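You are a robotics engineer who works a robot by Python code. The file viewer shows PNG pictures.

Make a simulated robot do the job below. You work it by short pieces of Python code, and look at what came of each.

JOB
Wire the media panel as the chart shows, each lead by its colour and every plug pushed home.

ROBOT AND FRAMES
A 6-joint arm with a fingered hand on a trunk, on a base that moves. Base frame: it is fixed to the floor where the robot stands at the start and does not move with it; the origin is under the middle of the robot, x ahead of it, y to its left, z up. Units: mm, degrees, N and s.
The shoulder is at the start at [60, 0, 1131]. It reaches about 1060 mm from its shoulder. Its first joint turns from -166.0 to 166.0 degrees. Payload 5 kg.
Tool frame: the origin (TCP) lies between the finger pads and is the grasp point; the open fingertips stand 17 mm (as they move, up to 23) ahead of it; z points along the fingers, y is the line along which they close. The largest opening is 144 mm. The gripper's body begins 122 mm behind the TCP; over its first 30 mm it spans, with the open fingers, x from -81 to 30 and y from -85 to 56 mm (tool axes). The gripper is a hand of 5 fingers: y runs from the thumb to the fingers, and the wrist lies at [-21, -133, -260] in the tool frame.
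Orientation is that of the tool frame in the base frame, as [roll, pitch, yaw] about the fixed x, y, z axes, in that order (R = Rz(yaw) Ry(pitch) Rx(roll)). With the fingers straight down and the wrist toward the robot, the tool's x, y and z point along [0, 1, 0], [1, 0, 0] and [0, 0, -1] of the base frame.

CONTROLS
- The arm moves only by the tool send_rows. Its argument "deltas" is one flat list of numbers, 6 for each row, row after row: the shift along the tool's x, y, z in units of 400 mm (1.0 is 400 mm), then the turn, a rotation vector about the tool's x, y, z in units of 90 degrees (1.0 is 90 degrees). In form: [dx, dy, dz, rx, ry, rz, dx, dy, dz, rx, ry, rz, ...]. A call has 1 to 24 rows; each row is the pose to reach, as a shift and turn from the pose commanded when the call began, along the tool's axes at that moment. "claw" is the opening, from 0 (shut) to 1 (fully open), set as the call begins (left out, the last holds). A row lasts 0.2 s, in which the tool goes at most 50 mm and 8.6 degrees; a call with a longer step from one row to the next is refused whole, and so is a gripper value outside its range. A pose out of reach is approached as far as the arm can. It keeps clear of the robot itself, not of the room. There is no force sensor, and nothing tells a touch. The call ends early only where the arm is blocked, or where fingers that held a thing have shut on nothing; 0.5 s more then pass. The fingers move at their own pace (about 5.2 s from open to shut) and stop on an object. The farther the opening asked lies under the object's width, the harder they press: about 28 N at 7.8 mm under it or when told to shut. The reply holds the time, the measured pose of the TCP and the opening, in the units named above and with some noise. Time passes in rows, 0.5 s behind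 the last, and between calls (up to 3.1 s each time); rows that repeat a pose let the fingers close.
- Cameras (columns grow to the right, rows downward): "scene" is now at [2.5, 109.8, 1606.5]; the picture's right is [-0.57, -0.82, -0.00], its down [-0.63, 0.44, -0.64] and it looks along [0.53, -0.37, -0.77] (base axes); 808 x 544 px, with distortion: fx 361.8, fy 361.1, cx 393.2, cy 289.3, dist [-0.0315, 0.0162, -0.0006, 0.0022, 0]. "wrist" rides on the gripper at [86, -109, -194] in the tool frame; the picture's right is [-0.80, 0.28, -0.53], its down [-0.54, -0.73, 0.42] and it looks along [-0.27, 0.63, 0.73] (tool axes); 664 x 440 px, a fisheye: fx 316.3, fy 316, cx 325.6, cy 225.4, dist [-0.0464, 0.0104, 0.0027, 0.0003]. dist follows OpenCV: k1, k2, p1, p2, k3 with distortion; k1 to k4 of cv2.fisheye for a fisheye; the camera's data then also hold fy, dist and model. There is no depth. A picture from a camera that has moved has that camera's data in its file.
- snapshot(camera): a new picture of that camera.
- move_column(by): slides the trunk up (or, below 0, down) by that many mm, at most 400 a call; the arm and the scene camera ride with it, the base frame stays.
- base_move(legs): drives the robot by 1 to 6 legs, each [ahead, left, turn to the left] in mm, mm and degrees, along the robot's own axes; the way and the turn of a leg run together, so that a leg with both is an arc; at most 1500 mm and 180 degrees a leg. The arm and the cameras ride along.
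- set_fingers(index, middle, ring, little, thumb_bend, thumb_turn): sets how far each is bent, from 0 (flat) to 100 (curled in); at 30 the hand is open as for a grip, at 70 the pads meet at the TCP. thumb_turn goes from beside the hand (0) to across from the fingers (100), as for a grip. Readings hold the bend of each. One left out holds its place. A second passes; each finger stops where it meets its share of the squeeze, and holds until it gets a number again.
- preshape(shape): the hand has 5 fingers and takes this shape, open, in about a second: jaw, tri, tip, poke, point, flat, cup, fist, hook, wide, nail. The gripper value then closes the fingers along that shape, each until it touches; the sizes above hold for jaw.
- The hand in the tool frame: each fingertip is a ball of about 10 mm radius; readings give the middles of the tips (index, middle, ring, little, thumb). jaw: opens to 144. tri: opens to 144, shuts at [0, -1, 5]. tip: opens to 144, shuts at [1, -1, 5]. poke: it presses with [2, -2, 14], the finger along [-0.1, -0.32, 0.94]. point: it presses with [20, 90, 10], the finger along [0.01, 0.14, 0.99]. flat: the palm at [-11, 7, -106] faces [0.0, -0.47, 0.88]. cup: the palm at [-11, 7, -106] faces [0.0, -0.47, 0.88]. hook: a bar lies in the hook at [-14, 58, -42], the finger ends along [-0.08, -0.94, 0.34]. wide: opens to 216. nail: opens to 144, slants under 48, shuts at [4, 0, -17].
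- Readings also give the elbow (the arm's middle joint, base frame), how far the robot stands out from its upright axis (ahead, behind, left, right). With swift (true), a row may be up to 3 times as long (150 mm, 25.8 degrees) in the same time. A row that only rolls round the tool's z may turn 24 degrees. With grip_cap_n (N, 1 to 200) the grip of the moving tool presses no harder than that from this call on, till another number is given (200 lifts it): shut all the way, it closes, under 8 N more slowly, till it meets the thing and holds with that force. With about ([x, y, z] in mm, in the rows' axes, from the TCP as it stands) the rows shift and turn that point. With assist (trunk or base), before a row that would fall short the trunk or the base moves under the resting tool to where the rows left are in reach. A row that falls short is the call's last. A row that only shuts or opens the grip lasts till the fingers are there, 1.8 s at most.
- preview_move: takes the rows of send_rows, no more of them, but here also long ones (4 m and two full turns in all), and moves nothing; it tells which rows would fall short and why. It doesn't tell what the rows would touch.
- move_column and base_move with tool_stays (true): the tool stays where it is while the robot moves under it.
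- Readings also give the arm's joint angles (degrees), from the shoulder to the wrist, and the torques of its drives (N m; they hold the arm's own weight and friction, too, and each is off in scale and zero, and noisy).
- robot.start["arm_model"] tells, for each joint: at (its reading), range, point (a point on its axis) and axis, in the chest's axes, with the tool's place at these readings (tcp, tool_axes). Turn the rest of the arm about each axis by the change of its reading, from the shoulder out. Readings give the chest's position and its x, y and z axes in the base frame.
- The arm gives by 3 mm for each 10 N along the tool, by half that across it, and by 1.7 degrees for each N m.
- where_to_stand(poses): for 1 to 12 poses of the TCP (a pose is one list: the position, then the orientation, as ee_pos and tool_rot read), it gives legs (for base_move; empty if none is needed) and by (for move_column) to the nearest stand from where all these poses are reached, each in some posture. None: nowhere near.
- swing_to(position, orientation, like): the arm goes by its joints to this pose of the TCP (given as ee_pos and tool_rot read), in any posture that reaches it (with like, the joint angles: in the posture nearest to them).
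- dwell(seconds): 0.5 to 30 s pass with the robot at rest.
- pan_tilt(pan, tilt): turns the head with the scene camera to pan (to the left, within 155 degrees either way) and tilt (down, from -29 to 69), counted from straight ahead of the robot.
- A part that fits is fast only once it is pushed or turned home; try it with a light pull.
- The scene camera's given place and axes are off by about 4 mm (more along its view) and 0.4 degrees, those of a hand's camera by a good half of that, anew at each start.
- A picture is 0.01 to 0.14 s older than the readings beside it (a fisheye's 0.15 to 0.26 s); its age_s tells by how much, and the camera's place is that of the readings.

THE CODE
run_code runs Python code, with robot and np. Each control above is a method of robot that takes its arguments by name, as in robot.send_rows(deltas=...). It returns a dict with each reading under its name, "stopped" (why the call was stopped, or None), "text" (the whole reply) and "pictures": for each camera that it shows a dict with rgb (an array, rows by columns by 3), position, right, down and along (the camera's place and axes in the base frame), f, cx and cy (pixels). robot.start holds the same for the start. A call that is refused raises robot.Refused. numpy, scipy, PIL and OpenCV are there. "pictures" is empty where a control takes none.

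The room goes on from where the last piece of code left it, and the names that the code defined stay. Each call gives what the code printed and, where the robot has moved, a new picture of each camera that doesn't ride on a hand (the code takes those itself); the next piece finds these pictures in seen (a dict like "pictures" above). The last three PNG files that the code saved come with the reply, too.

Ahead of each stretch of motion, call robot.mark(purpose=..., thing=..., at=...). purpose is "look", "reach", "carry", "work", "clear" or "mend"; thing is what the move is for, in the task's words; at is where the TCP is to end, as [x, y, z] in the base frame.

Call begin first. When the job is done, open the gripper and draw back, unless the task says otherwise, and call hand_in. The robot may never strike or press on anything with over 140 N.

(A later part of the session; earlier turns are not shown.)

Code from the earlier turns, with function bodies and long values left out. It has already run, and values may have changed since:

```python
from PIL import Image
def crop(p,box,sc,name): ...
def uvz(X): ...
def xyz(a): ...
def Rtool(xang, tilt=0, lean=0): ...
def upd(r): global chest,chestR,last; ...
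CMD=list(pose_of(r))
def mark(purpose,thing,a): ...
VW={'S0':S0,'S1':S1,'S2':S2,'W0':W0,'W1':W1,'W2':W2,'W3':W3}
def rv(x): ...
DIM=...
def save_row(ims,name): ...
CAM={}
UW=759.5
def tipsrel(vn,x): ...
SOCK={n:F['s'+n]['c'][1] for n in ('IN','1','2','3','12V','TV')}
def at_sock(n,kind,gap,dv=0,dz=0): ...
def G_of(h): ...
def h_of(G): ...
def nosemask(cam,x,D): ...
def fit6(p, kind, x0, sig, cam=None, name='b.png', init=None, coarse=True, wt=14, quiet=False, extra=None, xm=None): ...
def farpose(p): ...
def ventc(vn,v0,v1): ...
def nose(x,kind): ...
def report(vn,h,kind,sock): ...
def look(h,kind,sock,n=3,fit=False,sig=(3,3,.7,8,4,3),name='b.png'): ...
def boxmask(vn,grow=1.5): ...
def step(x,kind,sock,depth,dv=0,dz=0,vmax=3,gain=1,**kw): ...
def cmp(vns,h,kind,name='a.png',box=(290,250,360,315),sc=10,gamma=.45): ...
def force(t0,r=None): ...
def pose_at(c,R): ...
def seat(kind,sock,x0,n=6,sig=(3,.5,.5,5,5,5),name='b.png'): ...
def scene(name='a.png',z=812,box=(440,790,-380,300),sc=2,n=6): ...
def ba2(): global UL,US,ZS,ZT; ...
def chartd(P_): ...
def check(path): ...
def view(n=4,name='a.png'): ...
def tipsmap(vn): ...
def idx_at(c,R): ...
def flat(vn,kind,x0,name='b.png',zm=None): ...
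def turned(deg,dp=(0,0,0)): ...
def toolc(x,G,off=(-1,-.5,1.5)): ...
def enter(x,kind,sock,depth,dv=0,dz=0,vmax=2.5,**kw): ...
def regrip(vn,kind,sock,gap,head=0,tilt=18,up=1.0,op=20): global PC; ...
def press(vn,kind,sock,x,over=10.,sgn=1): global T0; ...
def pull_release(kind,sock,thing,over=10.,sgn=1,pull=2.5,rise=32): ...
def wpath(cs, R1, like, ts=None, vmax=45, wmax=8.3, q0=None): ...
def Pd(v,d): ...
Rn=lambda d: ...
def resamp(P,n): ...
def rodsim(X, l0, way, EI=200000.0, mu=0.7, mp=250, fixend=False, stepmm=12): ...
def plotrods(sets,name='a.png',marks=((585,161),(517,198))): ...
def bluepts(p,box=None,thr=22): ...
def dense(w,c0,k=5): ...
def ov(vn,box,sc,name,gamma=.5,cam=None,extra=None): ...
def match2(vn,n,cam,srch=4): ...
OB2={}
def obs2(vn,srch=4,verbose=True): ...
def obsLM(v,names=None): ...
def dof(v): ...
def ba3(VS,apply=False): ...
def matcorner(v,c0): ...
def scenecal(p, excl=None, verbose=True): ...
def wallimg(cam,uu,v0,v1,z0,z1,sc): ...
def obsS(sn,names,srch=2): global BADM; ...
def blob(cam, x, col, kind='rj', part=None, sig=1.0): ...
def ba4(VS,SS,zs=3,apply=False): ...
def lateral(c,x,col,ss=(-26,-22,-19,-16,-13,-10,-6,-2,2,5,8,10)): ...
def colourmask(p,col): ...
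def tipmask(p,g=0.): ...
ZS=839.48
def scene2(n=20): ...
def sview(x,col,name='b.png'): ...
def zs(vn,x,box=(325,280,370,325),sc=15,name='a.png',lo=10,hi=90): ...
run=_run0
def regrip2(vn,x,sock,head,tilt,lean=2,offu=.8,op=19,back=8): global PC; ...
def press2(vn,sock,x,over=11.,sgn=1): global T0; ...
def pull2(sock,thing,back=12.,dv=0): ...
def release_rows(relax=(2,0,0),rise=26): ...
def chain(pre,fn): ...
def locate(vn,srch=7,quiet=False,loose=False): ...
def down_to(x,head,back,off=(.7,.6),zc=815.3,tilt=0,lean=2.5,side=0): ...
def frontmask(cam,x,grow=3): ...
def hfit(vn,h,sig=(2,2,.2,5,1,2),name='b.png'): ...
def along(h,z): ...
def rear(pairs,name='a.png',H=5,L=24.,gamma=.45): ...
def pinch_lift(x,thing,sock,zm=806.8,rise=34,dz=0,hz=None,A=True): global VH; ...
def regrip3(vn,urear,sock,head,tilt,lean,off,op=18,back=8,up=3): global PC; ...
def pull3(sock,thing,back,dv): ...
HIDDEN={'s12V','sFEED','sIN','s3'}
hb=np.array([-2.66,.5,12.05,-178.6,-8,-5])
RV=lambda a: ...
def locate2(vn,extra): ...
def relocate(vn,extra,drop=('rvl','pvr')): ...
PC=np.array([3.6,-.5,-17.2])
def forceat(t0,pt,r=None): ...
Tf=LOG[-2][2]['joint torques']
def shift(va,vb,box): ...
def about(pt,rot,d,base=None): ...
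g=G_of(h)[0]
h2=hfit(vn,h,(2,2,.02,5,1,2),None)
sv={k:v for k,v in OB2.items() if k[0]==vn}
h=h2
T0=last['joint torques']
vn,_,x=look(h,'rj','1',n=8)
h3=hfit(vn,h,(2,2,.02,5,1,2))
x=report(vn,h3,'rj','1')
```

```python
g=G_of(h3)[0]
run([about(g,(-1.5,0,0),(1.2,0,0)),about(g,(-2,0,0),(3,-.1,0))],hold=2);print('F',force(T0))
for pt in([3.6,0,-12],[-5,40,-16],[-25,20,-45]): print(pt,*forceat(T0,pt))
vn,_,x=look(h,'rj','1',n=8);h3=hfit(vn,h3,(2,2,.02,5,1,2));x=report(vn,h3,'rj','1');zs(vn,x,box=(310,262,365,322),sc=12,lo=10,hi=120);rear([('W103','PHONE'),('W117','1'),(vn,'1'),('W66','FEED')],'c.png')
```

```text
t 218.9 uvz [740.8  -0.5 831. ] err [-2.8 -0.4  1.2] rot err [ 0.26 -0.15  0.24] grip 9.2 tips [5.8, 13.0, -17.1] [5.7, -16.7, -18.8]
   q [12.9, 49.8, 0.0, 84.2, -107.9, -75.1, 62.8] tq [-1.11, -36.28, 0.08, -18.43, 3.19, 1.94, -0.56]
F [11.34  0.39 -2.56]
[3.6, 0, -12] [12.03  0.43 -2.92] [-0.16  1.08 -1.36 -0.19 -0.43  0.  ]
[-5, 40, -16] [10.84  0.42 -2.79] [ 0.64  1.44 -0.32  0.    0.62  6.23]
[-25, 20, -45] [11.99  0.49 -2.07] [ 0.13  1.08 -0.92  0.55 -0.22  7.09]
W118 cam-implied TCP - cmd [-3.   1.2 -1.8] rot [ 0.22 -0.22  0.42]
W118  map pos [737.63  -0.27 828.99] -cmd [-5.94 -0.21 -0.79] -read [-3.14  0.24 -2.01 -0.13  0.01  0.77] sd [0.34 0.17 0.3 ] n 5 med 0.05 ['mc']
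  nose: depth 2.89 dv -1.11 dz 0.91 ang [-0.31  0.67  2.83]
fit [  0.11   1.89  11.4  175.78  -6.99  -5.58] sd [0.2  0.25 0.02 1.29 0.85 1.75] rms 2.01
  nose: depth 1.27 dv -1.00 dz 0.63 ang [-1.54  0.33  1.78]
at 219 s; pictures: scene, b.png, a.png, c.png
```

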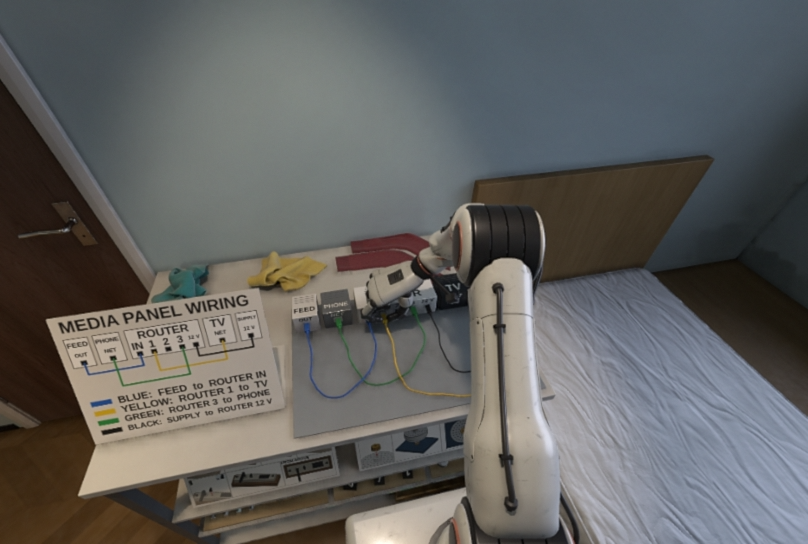

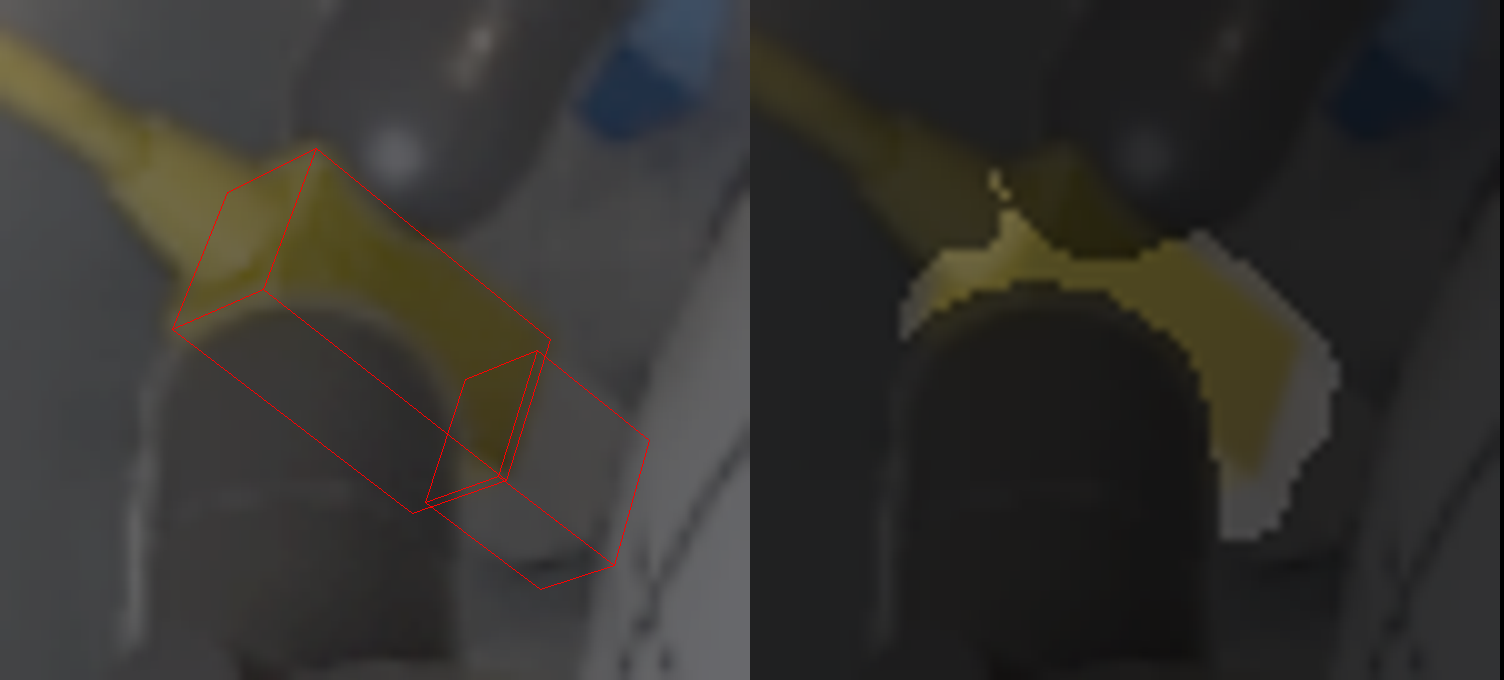

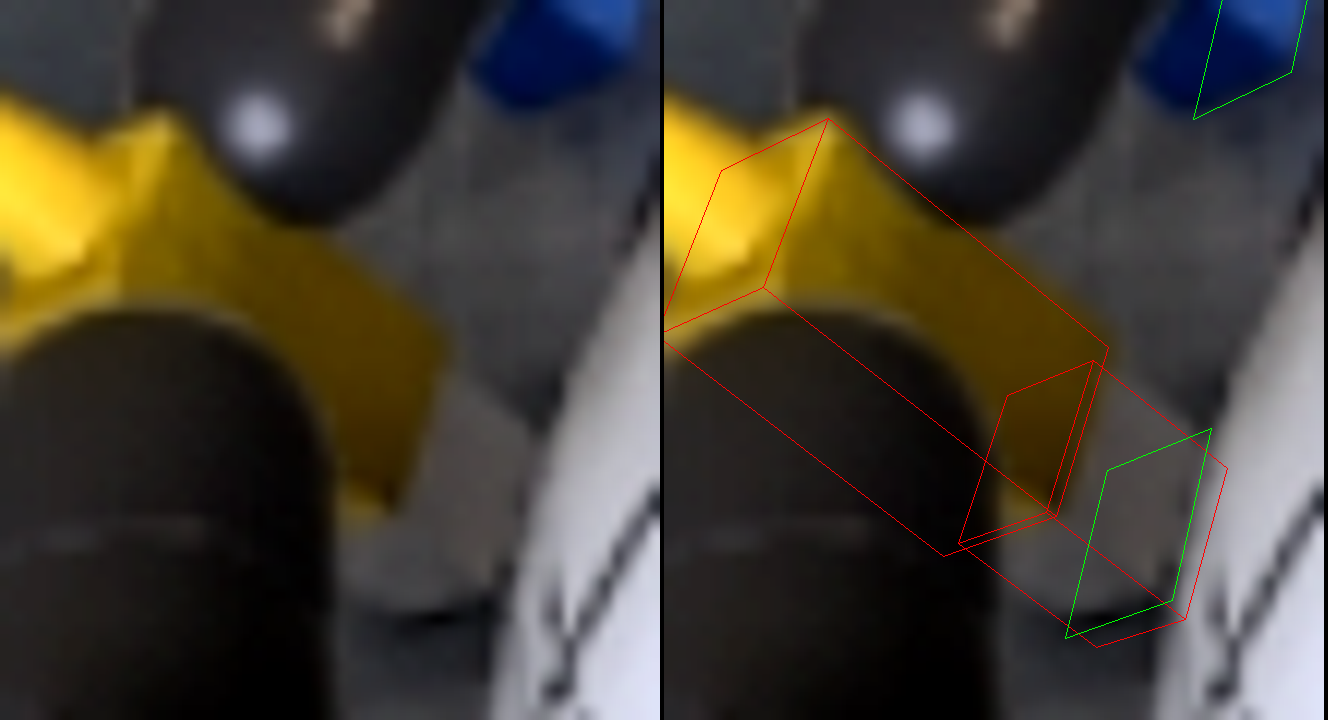

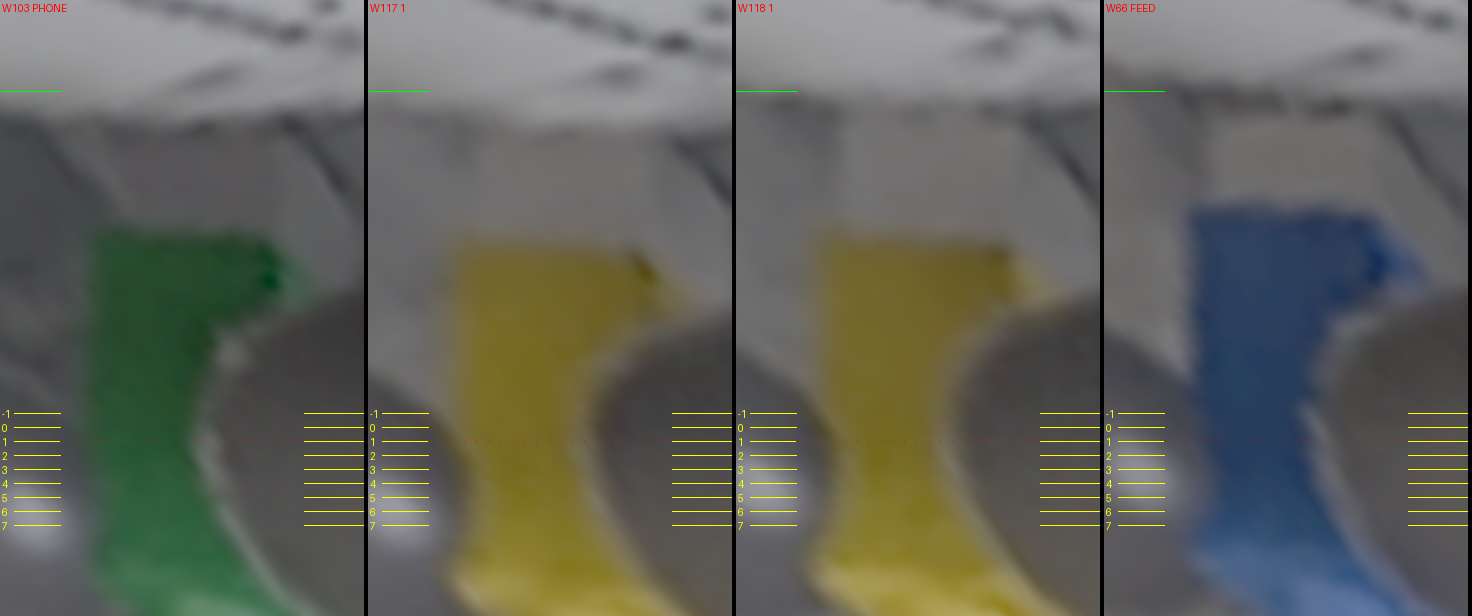

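```python
vb=view(30,None)
for v,hh in(('W111',[-2.34,1.54,11.27,176.4,-7.6,-3]),('W112',[-2.9,1,11.9,179,-7.5,-2.7]),('W113',h),('W116',h),('W117',h3),(vb,h3),('W98',[-2.9,1,11.9,177,-7.5,-2.7]),('W99',h),('W103',h),('W59',hb),('W66',hb)):
    print(v,end=' ');hh=np.array(hh,float);hh[5]=-3;hfit(v,hh,(2,2,.02,5,8,15),None)
ims=[]
for v in ('W103',vb,'W66','W67'):
    a=VW[v]['rgb'].astype(float).mean(2)[288:322,335:360];lo,hi=np.percentile(a,1),np.percentile(a,72)*1.15
    ims.append(np.array(Image.fromarray((255*np.clip((a-lo)/(hi-lo),0,1)).astype(np.uint8)).convert('RGB').resize((375,510),Image.BICUBIC)))
save_row(ims,'c.png');x=report(vb,h3,'rj','1');sview(x,'y')
c=scene2()
for s,col in(('FEED','b'),('PHONE','g'),('3','g')): print(s,lateral(c,at_sock(s,'rj',.3-12.5),col,(-16,-5,0,5,8,10)).T[[1,3]])
```

```text
W119 cam-implied TCP - cmd [-3.   1.2 -1.8] rot [ 0.22 -0.22  0.42]
W119  map pos [737.63  -0.27 829.  ] -cmd [-5.95 -0.21 -0.79] -read [-3.14  0.24 -2.   -0.13  0.01  0.77] sd [0.34 0.17 0.3 ] n 5 med 0.05 ['mc']
W111 fit [ -2.4    1.    11.27 177.15  -8.52   1.9 ] sd [0.16 0.12 0.02 0.66 0.97 1.26] rms 2.48
W112 fit [ -2.81   1.07  11.9  179.96  -7.95  -0.93] sd [0.21 0.19 0.02 1.12 1.2  3.22] rms 2.38
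W113 fit [ -2.31   2.3   11.4  177.16  -6.63  -8.55] sd [0.19 0.19 0.02 1.   1.24 2.59] rms 1.84
W116 fit [ -1.6    2.66  11.4  176.35  -5.84 -10.21] sd [0.23 0.26 0.02 1.51 1.86 2.98] rms 1.9
W117 fit [ -0.71   2.13  11.4  174.98  -6.27 -14.56] sd [0.22 0.25 0.02 1.4  1.71 3.47] rms 2.07
W119 fit [  0.1    1.87  11.4  175.73  -6.93  -6.3 ] sd [0.2  0.26 0.02 1.56 1.62 3.27] rms 2.02
W98 fit [ -3.18   0.9   11.9  177.16  -8.53  -1.67] sd [0.26 0.22 0.02 1.4  1.64 2.88] rms 1.8
W99 fit [ -2.45   1.98  11.4  177.84  -6.83  -6.75] sd [0.25 0.22 0.02 1.47 1.6  2.6 ] rms 1.7
W103 fit [ -1.68   2.46  11.4  174.29  -4.97  -3.59] sd [0.2  0.33 0.02 1.7  1.99 3.48] rms 2.19
W59 fit [  -3.14   -0.09   12.05 -177.05   -9.01   -1.8 ] sd [0.27 0.33 0.02 1.69 1.7  2.83] rms 1.66
W66 fit [  -1.39    0.18   12.05 -181.78   -6.57  -10.84] sd [0.17 0.2  0.02 1.27 1.56 2.56] rms 2.21
  nose: depth 1.27 dv -1.01 dz 0.64 ang [-1.54  0.33  1.78]
[[ 0.23  0.41  0.52 -0.84 -0.34  0.05]
 [ 0.3   0.61  0.77 -2.21 -0.92  0.11]]
FEED [[-0.2   0.36  0.8   0.91  0.91  0.89]
 [-0.57  0.41  0.91  1.04  1.07  1.07]]
PHONE [[-0.25  0.12  0.36  0.48  0.45  0.42]
 [-0.39  0.37  0.57  0.69  0.61  0.55]]
3 [[-0.85 -0.45 -0.55 -0.46 -0.31 -0.35]
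 [-0.28 -0.13 -0.2  -0.07  0.09  0.12]]
at 219 s; pictures: c.png, b.png
```

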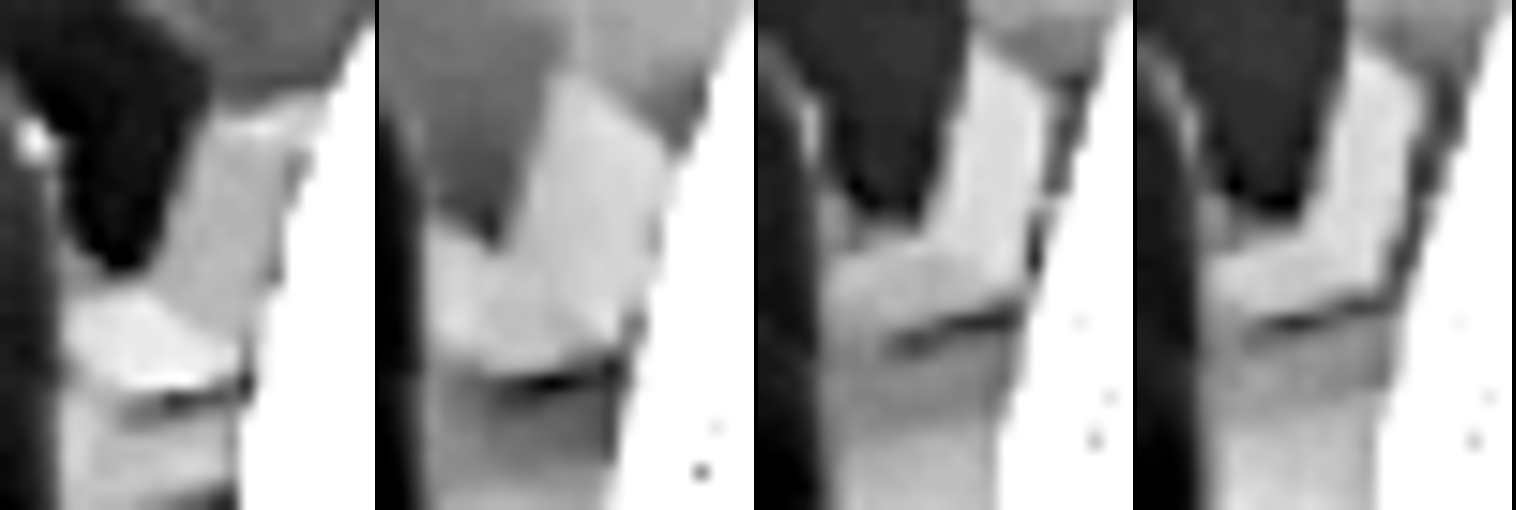

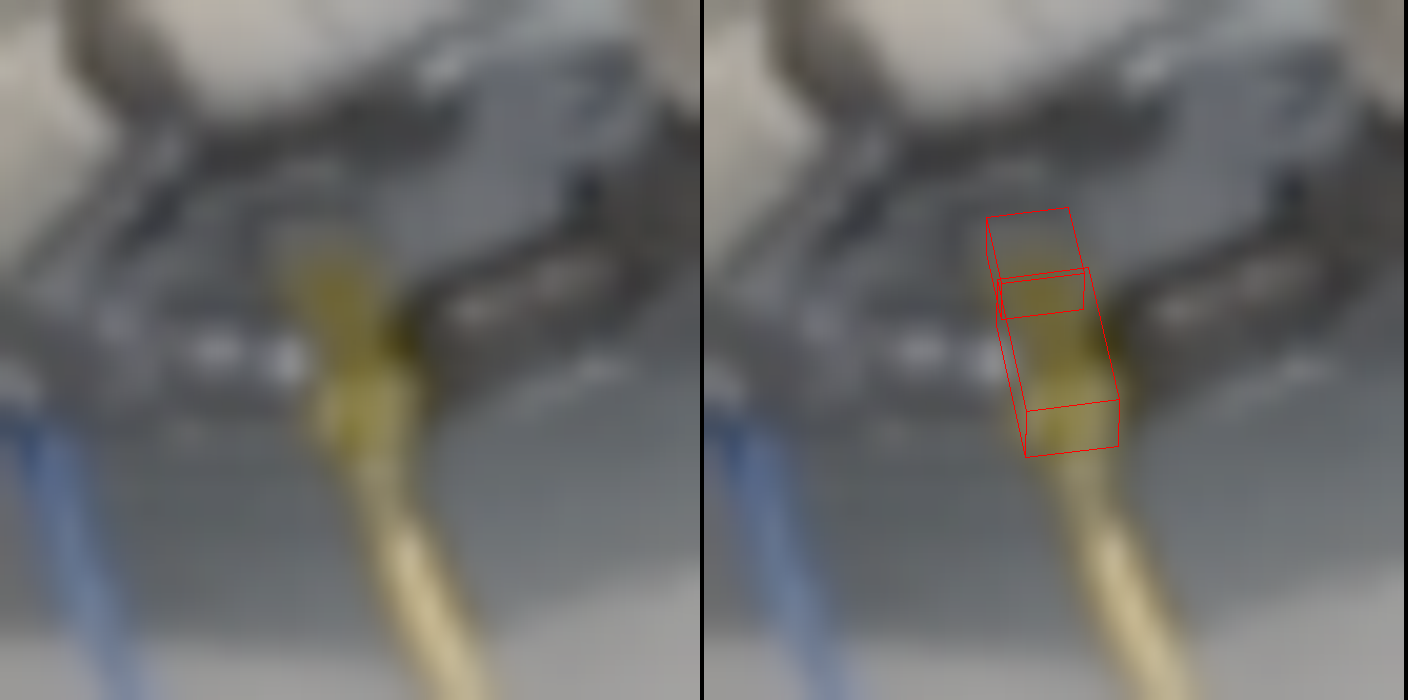

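```python
g=G_of(h3)[0]
run([about(g,(-1.5,0,0),(-2,.3,0)),about(g,(-3.2,0,0),(-1.5,.4,0))],hold=2);print('F',force(T0))
for pt in([3.6,0,-12],[-5,40,-16],[-25,20,-45]): print(pt,*forceat(Tf,pt))
vn,_,x=look(h,'rj','1',n=8);h3=hfit(vn,h3,(2,2,.02,5,1,2));x=report(vn,h3,'rj','1');zs(vn,x,box=(310,262,365,322),sc=12,lo=10,hi=120);rear([('W103','PHONE'),('W118','1'),(vn,'1'),('W66','FEED')],'c.png')
```

```text
t 219.8 uvz [741.3   0.  830.7] err [-0.7  0.3  1.1] rot err [-0.01 -0.11 -0.13] grip 9.1 tips [5.6, 13.1, -16.9] [5.7, -16.7, -18.8]
   q [11.6, 48.2, 0.0, 85.4, -111.4, -71.5, 63.9] tq [-1.76, -33.95, -0.01, -16.48, 2.23, 1.02, -0.29]
F [ 7.02  0.88 -3.81]
[3.6, 0, -12] [ 6.65  0.92 -2.09] [ 0.38 -0.42  0.94  0.45 -0.76 -1.92]
[-5, 40, -16] [ 6.28  0.98 -2.33] [ 0.77 -0.13  1.43  0.61  0.34  1.38]
[-25, 20, -45] [ 7.16  1.02 -2.24] [ 0.49 -0.17  1.11  0.74  0.15  1.81]
W120 cam-implied TCP - cmd [-0.6  1.6 -0.4] rot [-0.07 -0.25  0.15]
W120  map pos [738.4   -0.55 829.91] -cmd [-3.68 -0.27  0.29] -read [-2.94 -0.55 -0.79 -0.07 -0.02  0.66] sd [0.42 0.15 0.39] n 4 med 0.02 []
  nose: depth 3.61 dv -0.92 dz 2.07 ang [-0.75  0.74 -0.58]
fit [ -0.08   2.16  11.4  175.3   -7.28  -5.35] sd [0.18 0.25 0.02 1.29 0.87 1.61] rms 1.96
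  nose: depth 2.19 dv -1.26 dz 1.65 ang [-2.45  0.15 -1.33]
at 220 s; pictures: scene, b.png, a.png, c.png
```

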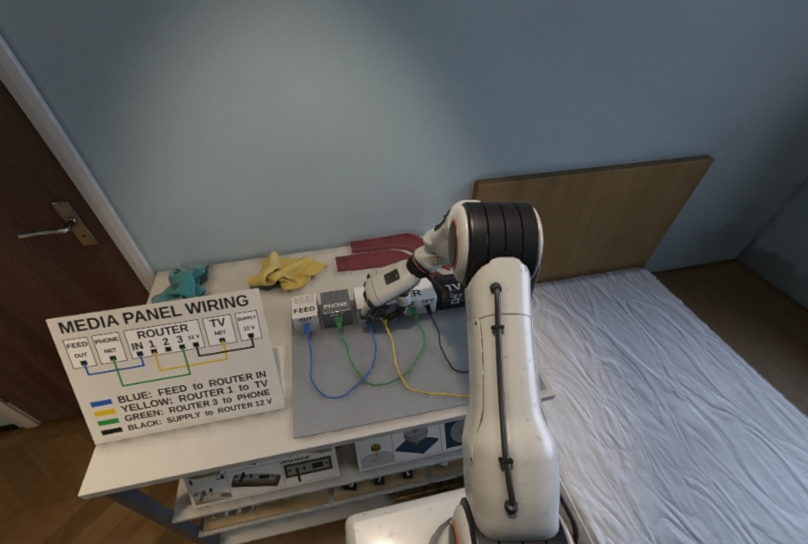

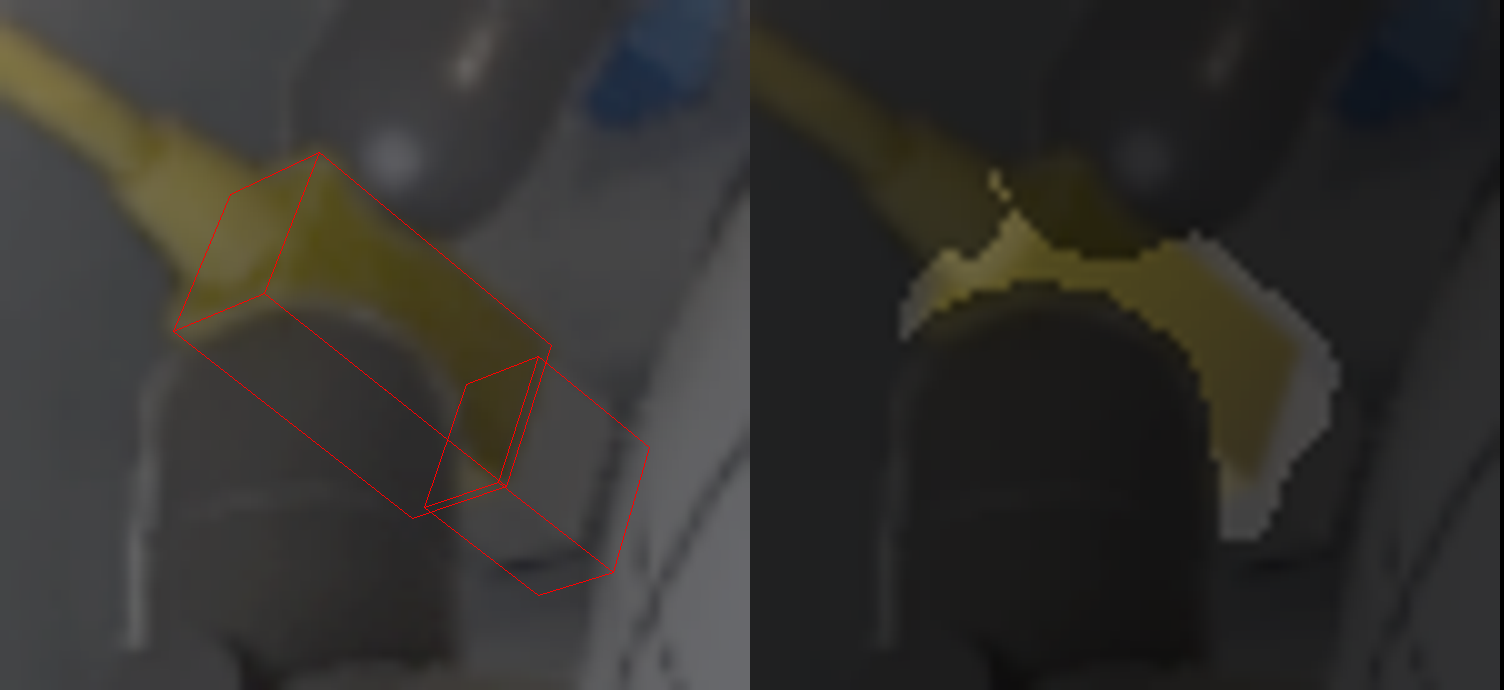

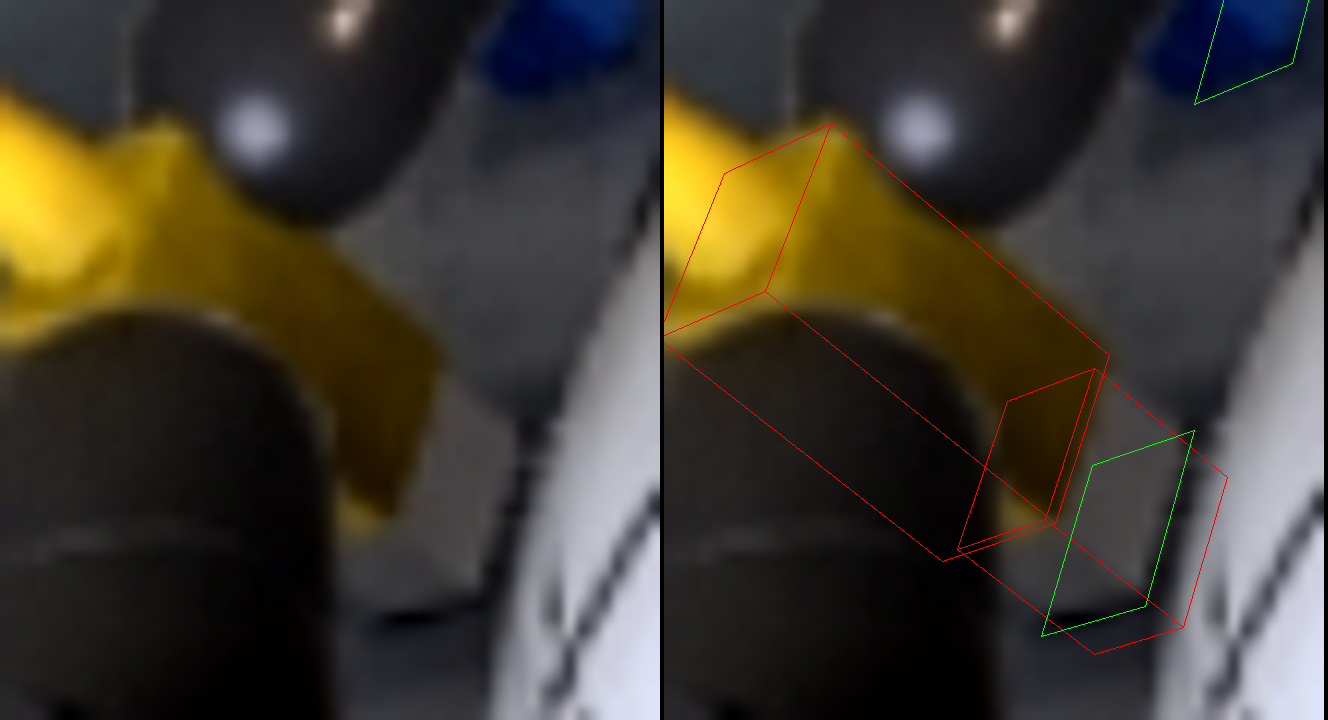

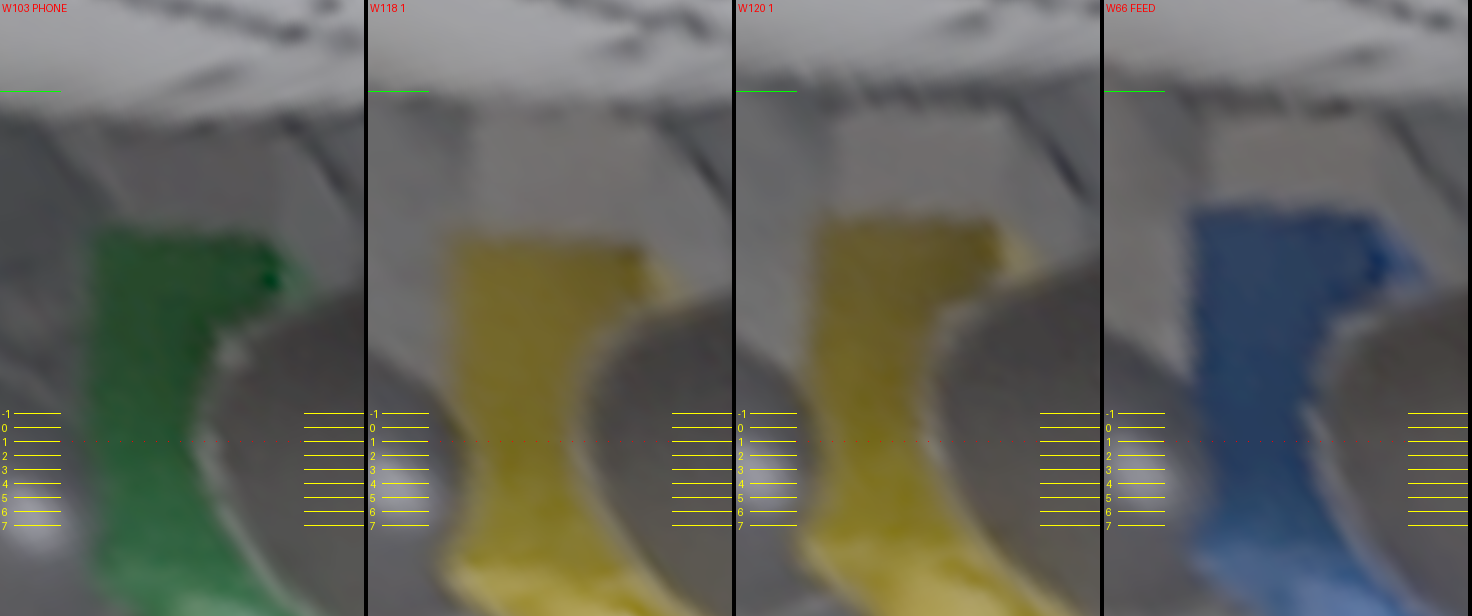

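```python
R0=CMD[1].copy();c0=uvz(CMD[0]+R0@PC);RV=lambda a,l:rv(xyz((l,0,0)))@rv(xyz((0,-a,0)))@R0;print(c0)
path=[pose_at(c0+[du,dv,dz],RV(a,l)) for du,dv,dz,a,l in((1.2,-.2,.2,2,0),(2.6,-.4,.4,6,0),(4.2,-.5,.5,10,.5),(6.3,-.6,.6,14,1.5))]
assert check(path)<1
run(path,hold=2);print('F',force(Tf))
for pt in([3.6,0,-12],[10,40,-16],[-25,20,-45]): print(pt,*forceat(Tf,pt))
vn=view(10,'b.png');rear([('W68','FEED'),('W104','PHONE'),('W120','1'),(vn,'1')]);print([k for k in OB2 if k[0]==vn])
```

```text
[736.28  -1.96 846.13]
rows 4 end q [  13.   44.    0.   96. -100.  -62.   39.] err 0.0 max dq 7.6 min |q6| 62 chart clearance arm/cam/hand [325. 379. 240.]
t 221.1 uvz [750.3  -0.9 833.7] err [-1.9 -0.4  1.5] rot err [-0.1   0.11  0.15] grip 9.2 tips [5.6, 13.1, -16.9] [2.9, -16.9, -18.5]
   q [13.3, 43.6, 0.0, 96.1, -100.5, -62.4, 39.0] tq [-2.54, -34.02, -0.02, -17.67, 2.82, 0.28, -0.33]
F [ 7.77  2.68 -0.71]
[3.6, 0, -12] [7.17 2.71 0.09] [-0.27 -1.63  1.59 -0.07  0.25 -1.04]
[10, 40, -16] [6.38 2.64 0.03] [ 0.32 -1.36  2.31  0.39  1.2   2.43]
[-25, 20, -45] [7.27 2.87 0.74] [-0.29 -1.76  1.63  0.28  0.64  2.24]
W121 cam-implied TCP - cmd [-0.7  1.4 -0. ] rot [-0.16 -0.07  0.33]
W121  map pos [748.06  -0.91 831.99] -cmd [-4.14 -0.41 -0.17] -read [-2.27 -0.02 -1.71 -0.23  0.    0.57] sd [0.66 0.21 0.42] n 3 med 0.02 []
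[('W121', 'E'), ('W121', 'wOUT'), ('W121', 'w3')]
at 221 s; pictures: scene, b.png, a.png
```

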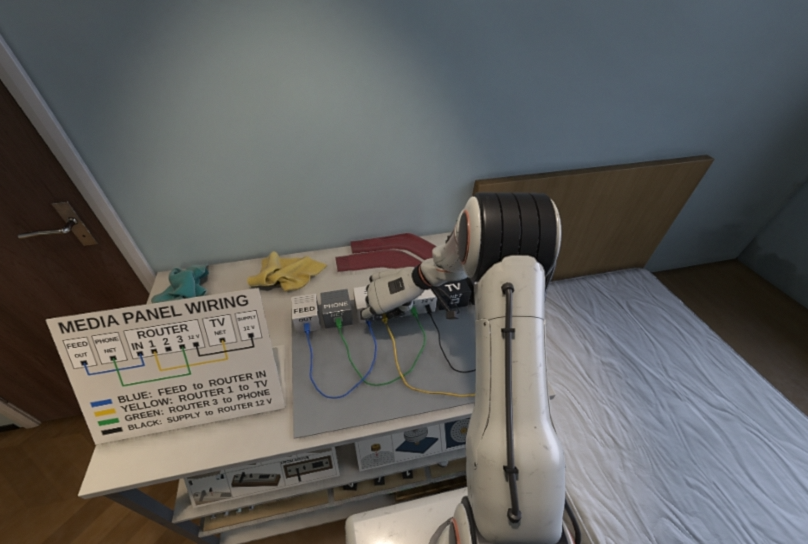

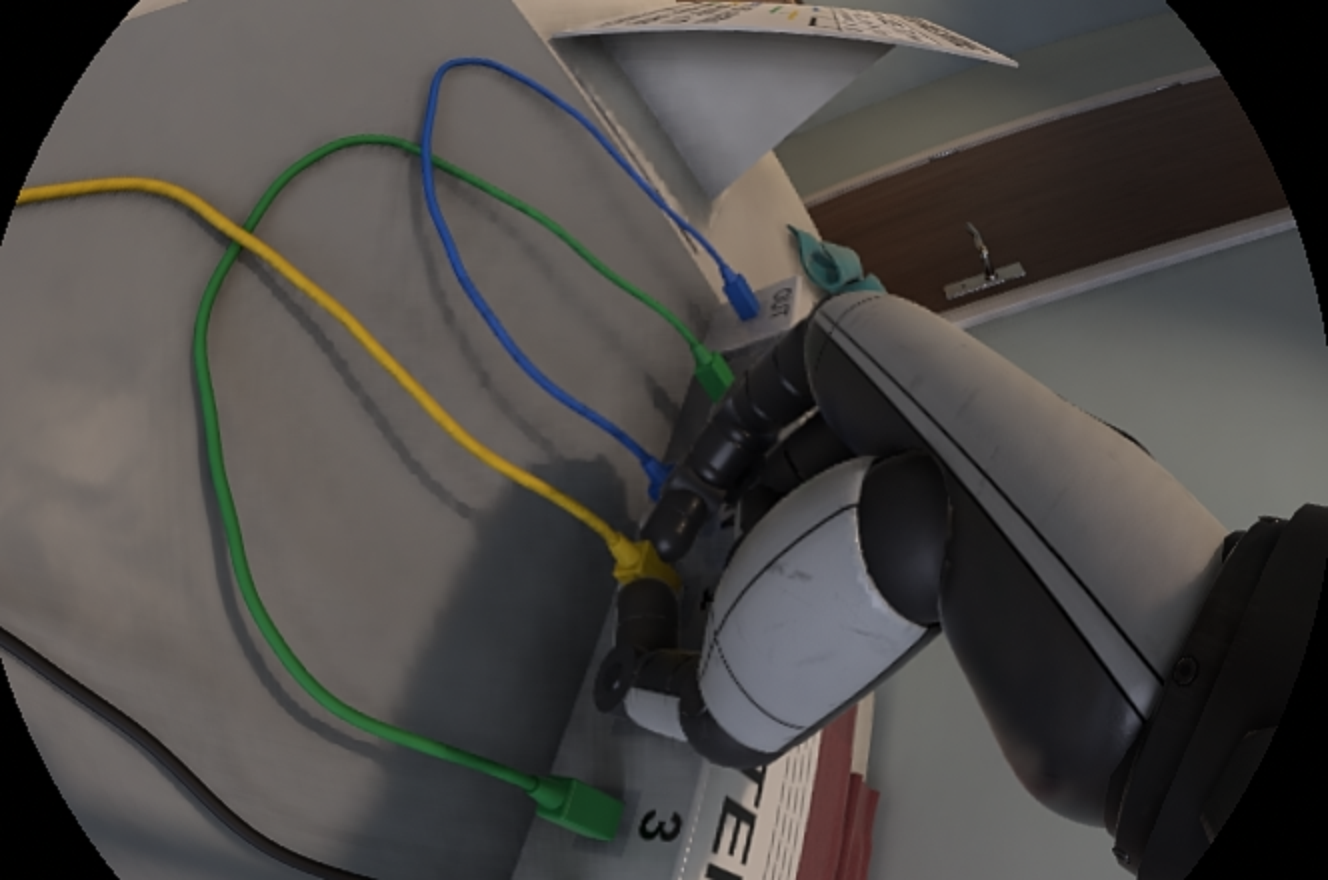

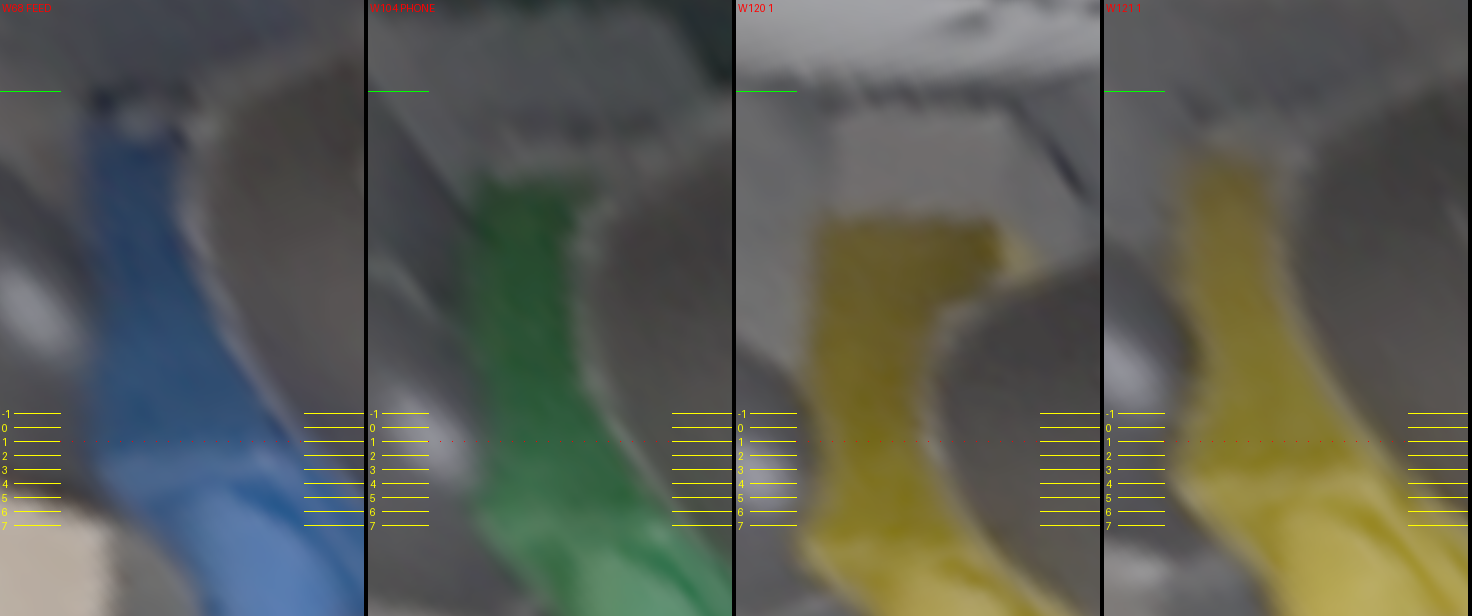

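```python
mark('work','yellow lead, left plug: press home in ROUTER 1',pose_at((UW-24.3-8,SOCK['1'],ZS+.7),Rtool(180,-22,16))[0])
vn,x=regrip3(vn,UW-24.3-3.7,'1',180,-22,16,np.array([-1.5,-.5,-1.2]),op=18,back=8.5,up=2)
vn=view(14,'c.png');x=fit6(VW[vn],'rj',np.array([743.5,SOCK['1'],ZS,0,0,0]),(2,.5,.7,4,5,3),cam=CAM[vn],xm=boxmask(vn),name='b.png');print('GAP',UW-x[0]-12.15);tipsrel(vn,x)
rear([('W106','PHONE'),(vn,'1'),(vn,'3')]);print([k for k in OB2 if k[0]==vn]);print(tipsmap(vn))
```

```text
rows 5 end q [ 18.  47.   0.  98. -88. -73.  35.] err 0.0 max dq 3.8 min |q6| 62 chart clearance arm/cam/hand [327. 383. 240.]
t 222.8 uvz [732.7   2.6 828. ] err [-2.   0.4  0.3] rot err [-0.38 -0.15  0.12] grip 18.6 tips [3.9, 20.1, -15.5] [2.7, -19.6, -18.4]
   q [17.7, 46.5, 0.0, 98.4, -88.2, -72.2, 34.9] tq [-1.57, -31.63, 0.18, -12.54, 1.51, -1.21, 0.1]
W122 cam-implied TCP - cmd [-1.1 -0.1 -0.8] rot [-0.52 -0.41  0.13]
W122  map pos [730.56   1.64 827.92] -cmd [-4.13 -0.61  0.25] -read [-2.14 -0.97 -0.08 -0.22 -0.1   0.39] sd [0.79 0.23 0.37] n 4 med 0.05 []
fit [742.14  -2.86 840.01   3.16  -3.98  -1.22] sd [0.57 0.42 0.44 1.8  1.79 2.34] rms 1.82
  GAP 5.21
tips in plug frame [[-20.4, 21.4, 4.7], [-21.6, -17.5, -3.7]]
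W123 cam-implied TCP - cmd [-1.1 -0.1 -0.8] rot [-0.52 -0.41  0.13]
W123  map pos [730.56   1.64 827.92] -cmd [-4.13 -0.61  0.25] -read [-2.14 -0.97 -0.08 -0.22 -0.1   0.39] sd [0.79 0.23 0.37] n 4 med 0.05 []
fit [741.98  -2.84 840.04   2.72  -4.04  -1.32] sd [0.61 0.42 0.43 1.81 1.74 2.31] rms 1.78
GAP 5.371228803738836
tips in plug frame [[-20.4, 21.2, 4.7], [-21.3, -17.7, -3.8]]
[('W123', 'T'), ('W123', 'E'), ('W123', 'wOUT'), ('W123', 'w3')]
[[720.92  17.5  845.67]
 [721.33 -21.6  838.15]]
at 223 s; pictures: scene, c.png, b.png, a.png
```

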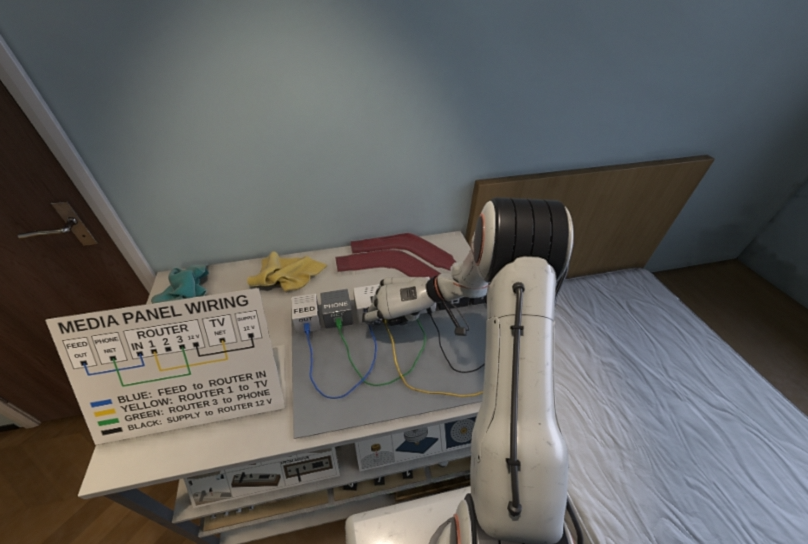

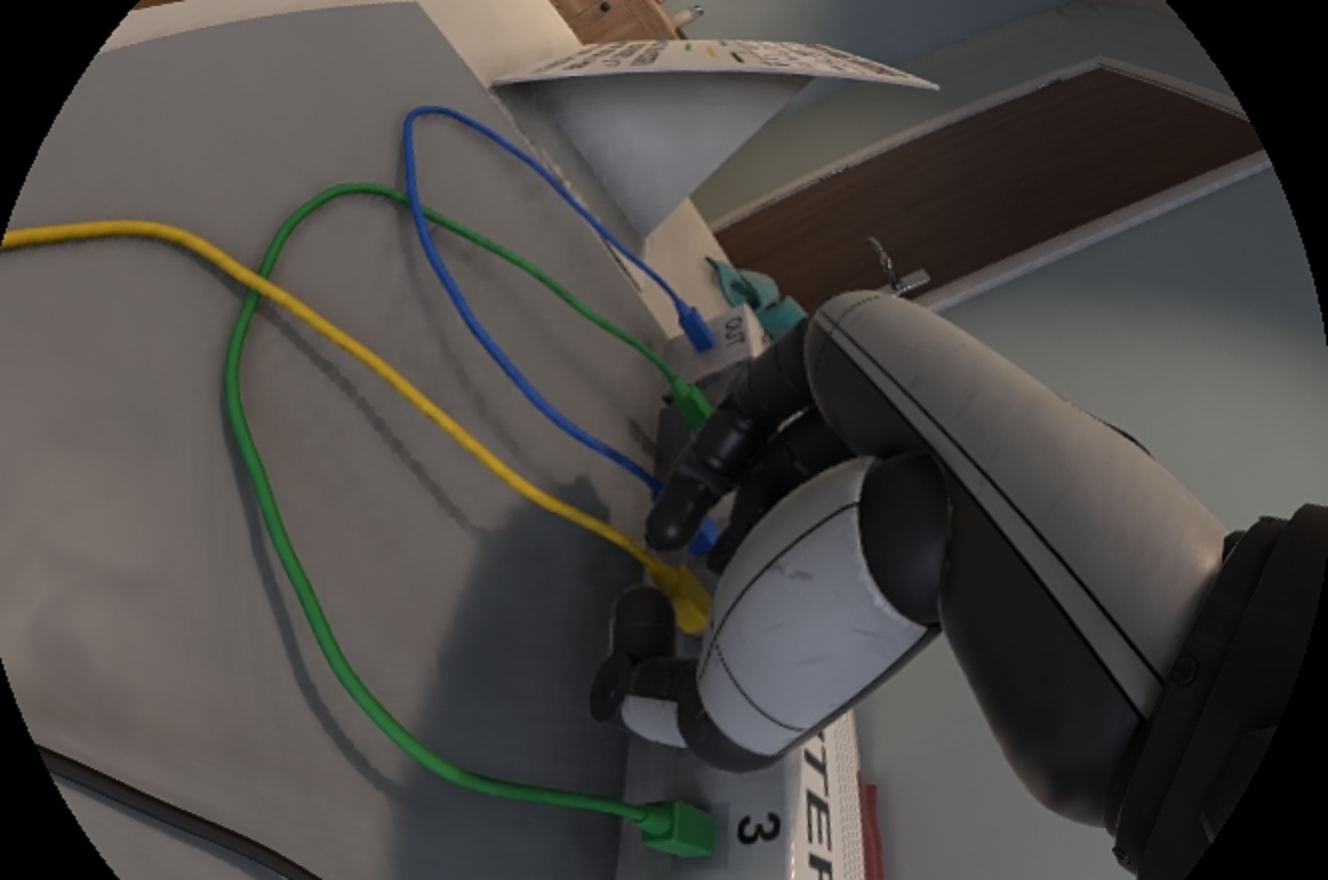

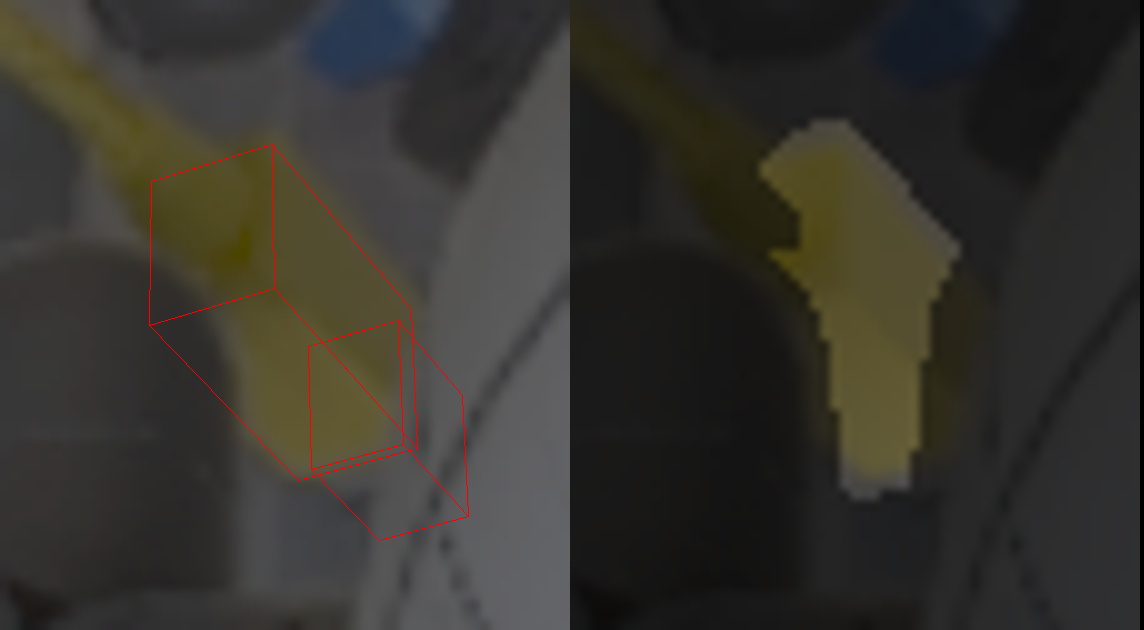

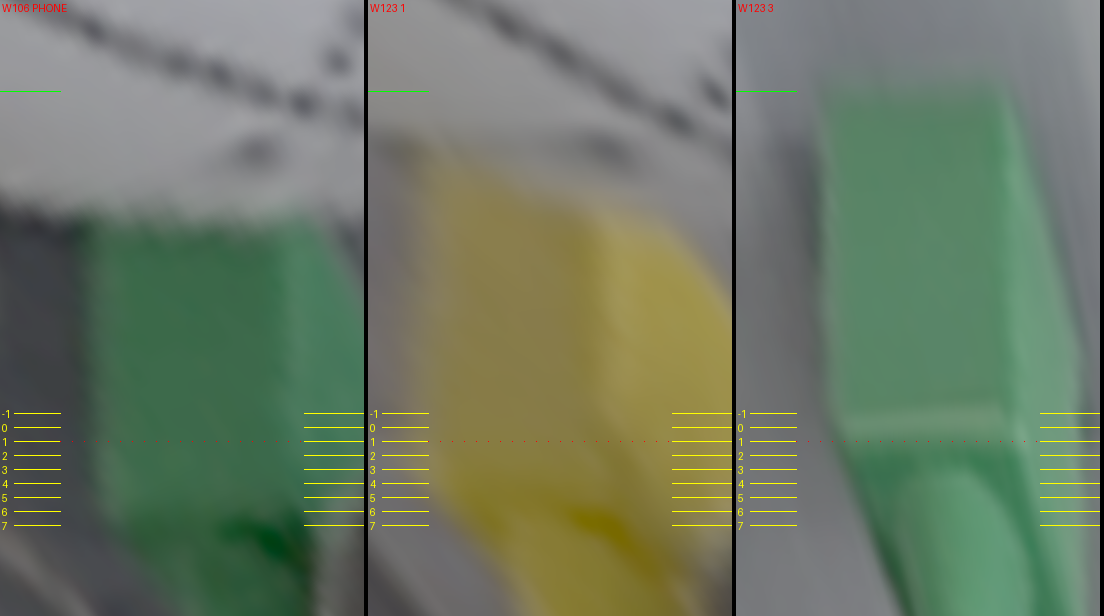

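```python
x=np.array([742.6,SOCK['1'],ZS+.5,0,0,0])
vn,x=press2(vn,'1',x,over=11.5,sgn=-.5)
for pt in([3.6,0,-17],[-5,40,-16],[-25,20,-45]): print(pt,*forceat(T0,pt))
vn=view(16,None);rear([('W108','PHONE'),('W123','1'),(vn,'1'),(vn,'3')]);print(tipsmap(vn))
zs(vn,at_sock('1','rj',.5-DIM['rj']['nl']),box=(315,268,365,328),sc=12,name='b.png',lo=5,hi=80)
```

```text
adjust [ 1.33 -0.82 -1.  ]
t 223.7 uvz [736.2   3.  827.3] err [0.2 1.5 0.6] rot err [-0.38 -0.15  0.12] grip 7.2 tips [4.3, 12.1, -16.2] [3.7, -15.7, -18.0]
   q [17.6, 46.8, 0.0, 98.0, -88.2, -72.1, 35.0] tq [-0.94, -32.42, -0.09, -13.48, 2.02, -0.97, -0.07]
F [ 1.72 -0.75  0.77]
t 225.3 uvz [741.2   3.4 823.5] err [-10.    2.8  -3.2] rot err [-0.4  -0.35  0.61] grip 5.1 tips [4.8, 9.7, -16.7] [6.0, -11.1, -20.7]
   q [17.4, 48.2, 0.0, 96.1, -88.5, -72.7, 35.7] tq [0.19, -41.67, 0.46, -27.73, 7.45, 3.79, -1.19]
F [30.43 -1.65  0.43]
W124 cam-implied TCP - cmd [-9.9  3.2 -3.9] rot [-0.47 -0.52  0.78]
W124  map pos [737.74   2.24 824.14] -cmd [-13.53   1.72  -2.54] -read [-3.49 -1.11  0.64 -0.14 -0.08  0.49] sd [0.82 0.28 0.36] n 4 med 0.03 []
fit [747.42  -3.15 839.57  -1.7   -1.81  -0.62] sd [0.67 0.29 0.28 2.18 2.02 2.28] rms 2.08
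  GAP -0.07
tips in plug frame [[-20.9, 10.3, -0.3], [-22.4, -10.7, -3.0]]
[3.6, 0, -17] [31.54 -1.82  0.35] [ 0.24  0.83 -0.41 -0.11 -0.8  -1.35]
[-5, 40, -16] [28.12 -1.21  0.91] [ 1.49  1.88  2.81  1.82  1.74 13.63]
[-25, 20, -45] [30.87 -1.47  3.16] [ 0.42  0.63  0.89  2.03 -0.48 15.7 ]
W125 cam-implied TCP - cmd [-9.9  3.2 -3.9] rot [-0.47 -0.52  0.78]
W125  map pos [737.74   2.24 824.14] -cmd [-13.53   1.72  -2.54] -read [-3.49 -1.12  0.64 -0.14 -0.08  0.5 ] sd [0.82 0.28 0.36] n 4 med 0.03 []
[[726.8    7.73 839.83]
 [724.62 -13.24 837.41]]
at 225 s; pictures: scene, a.png, b.png
```

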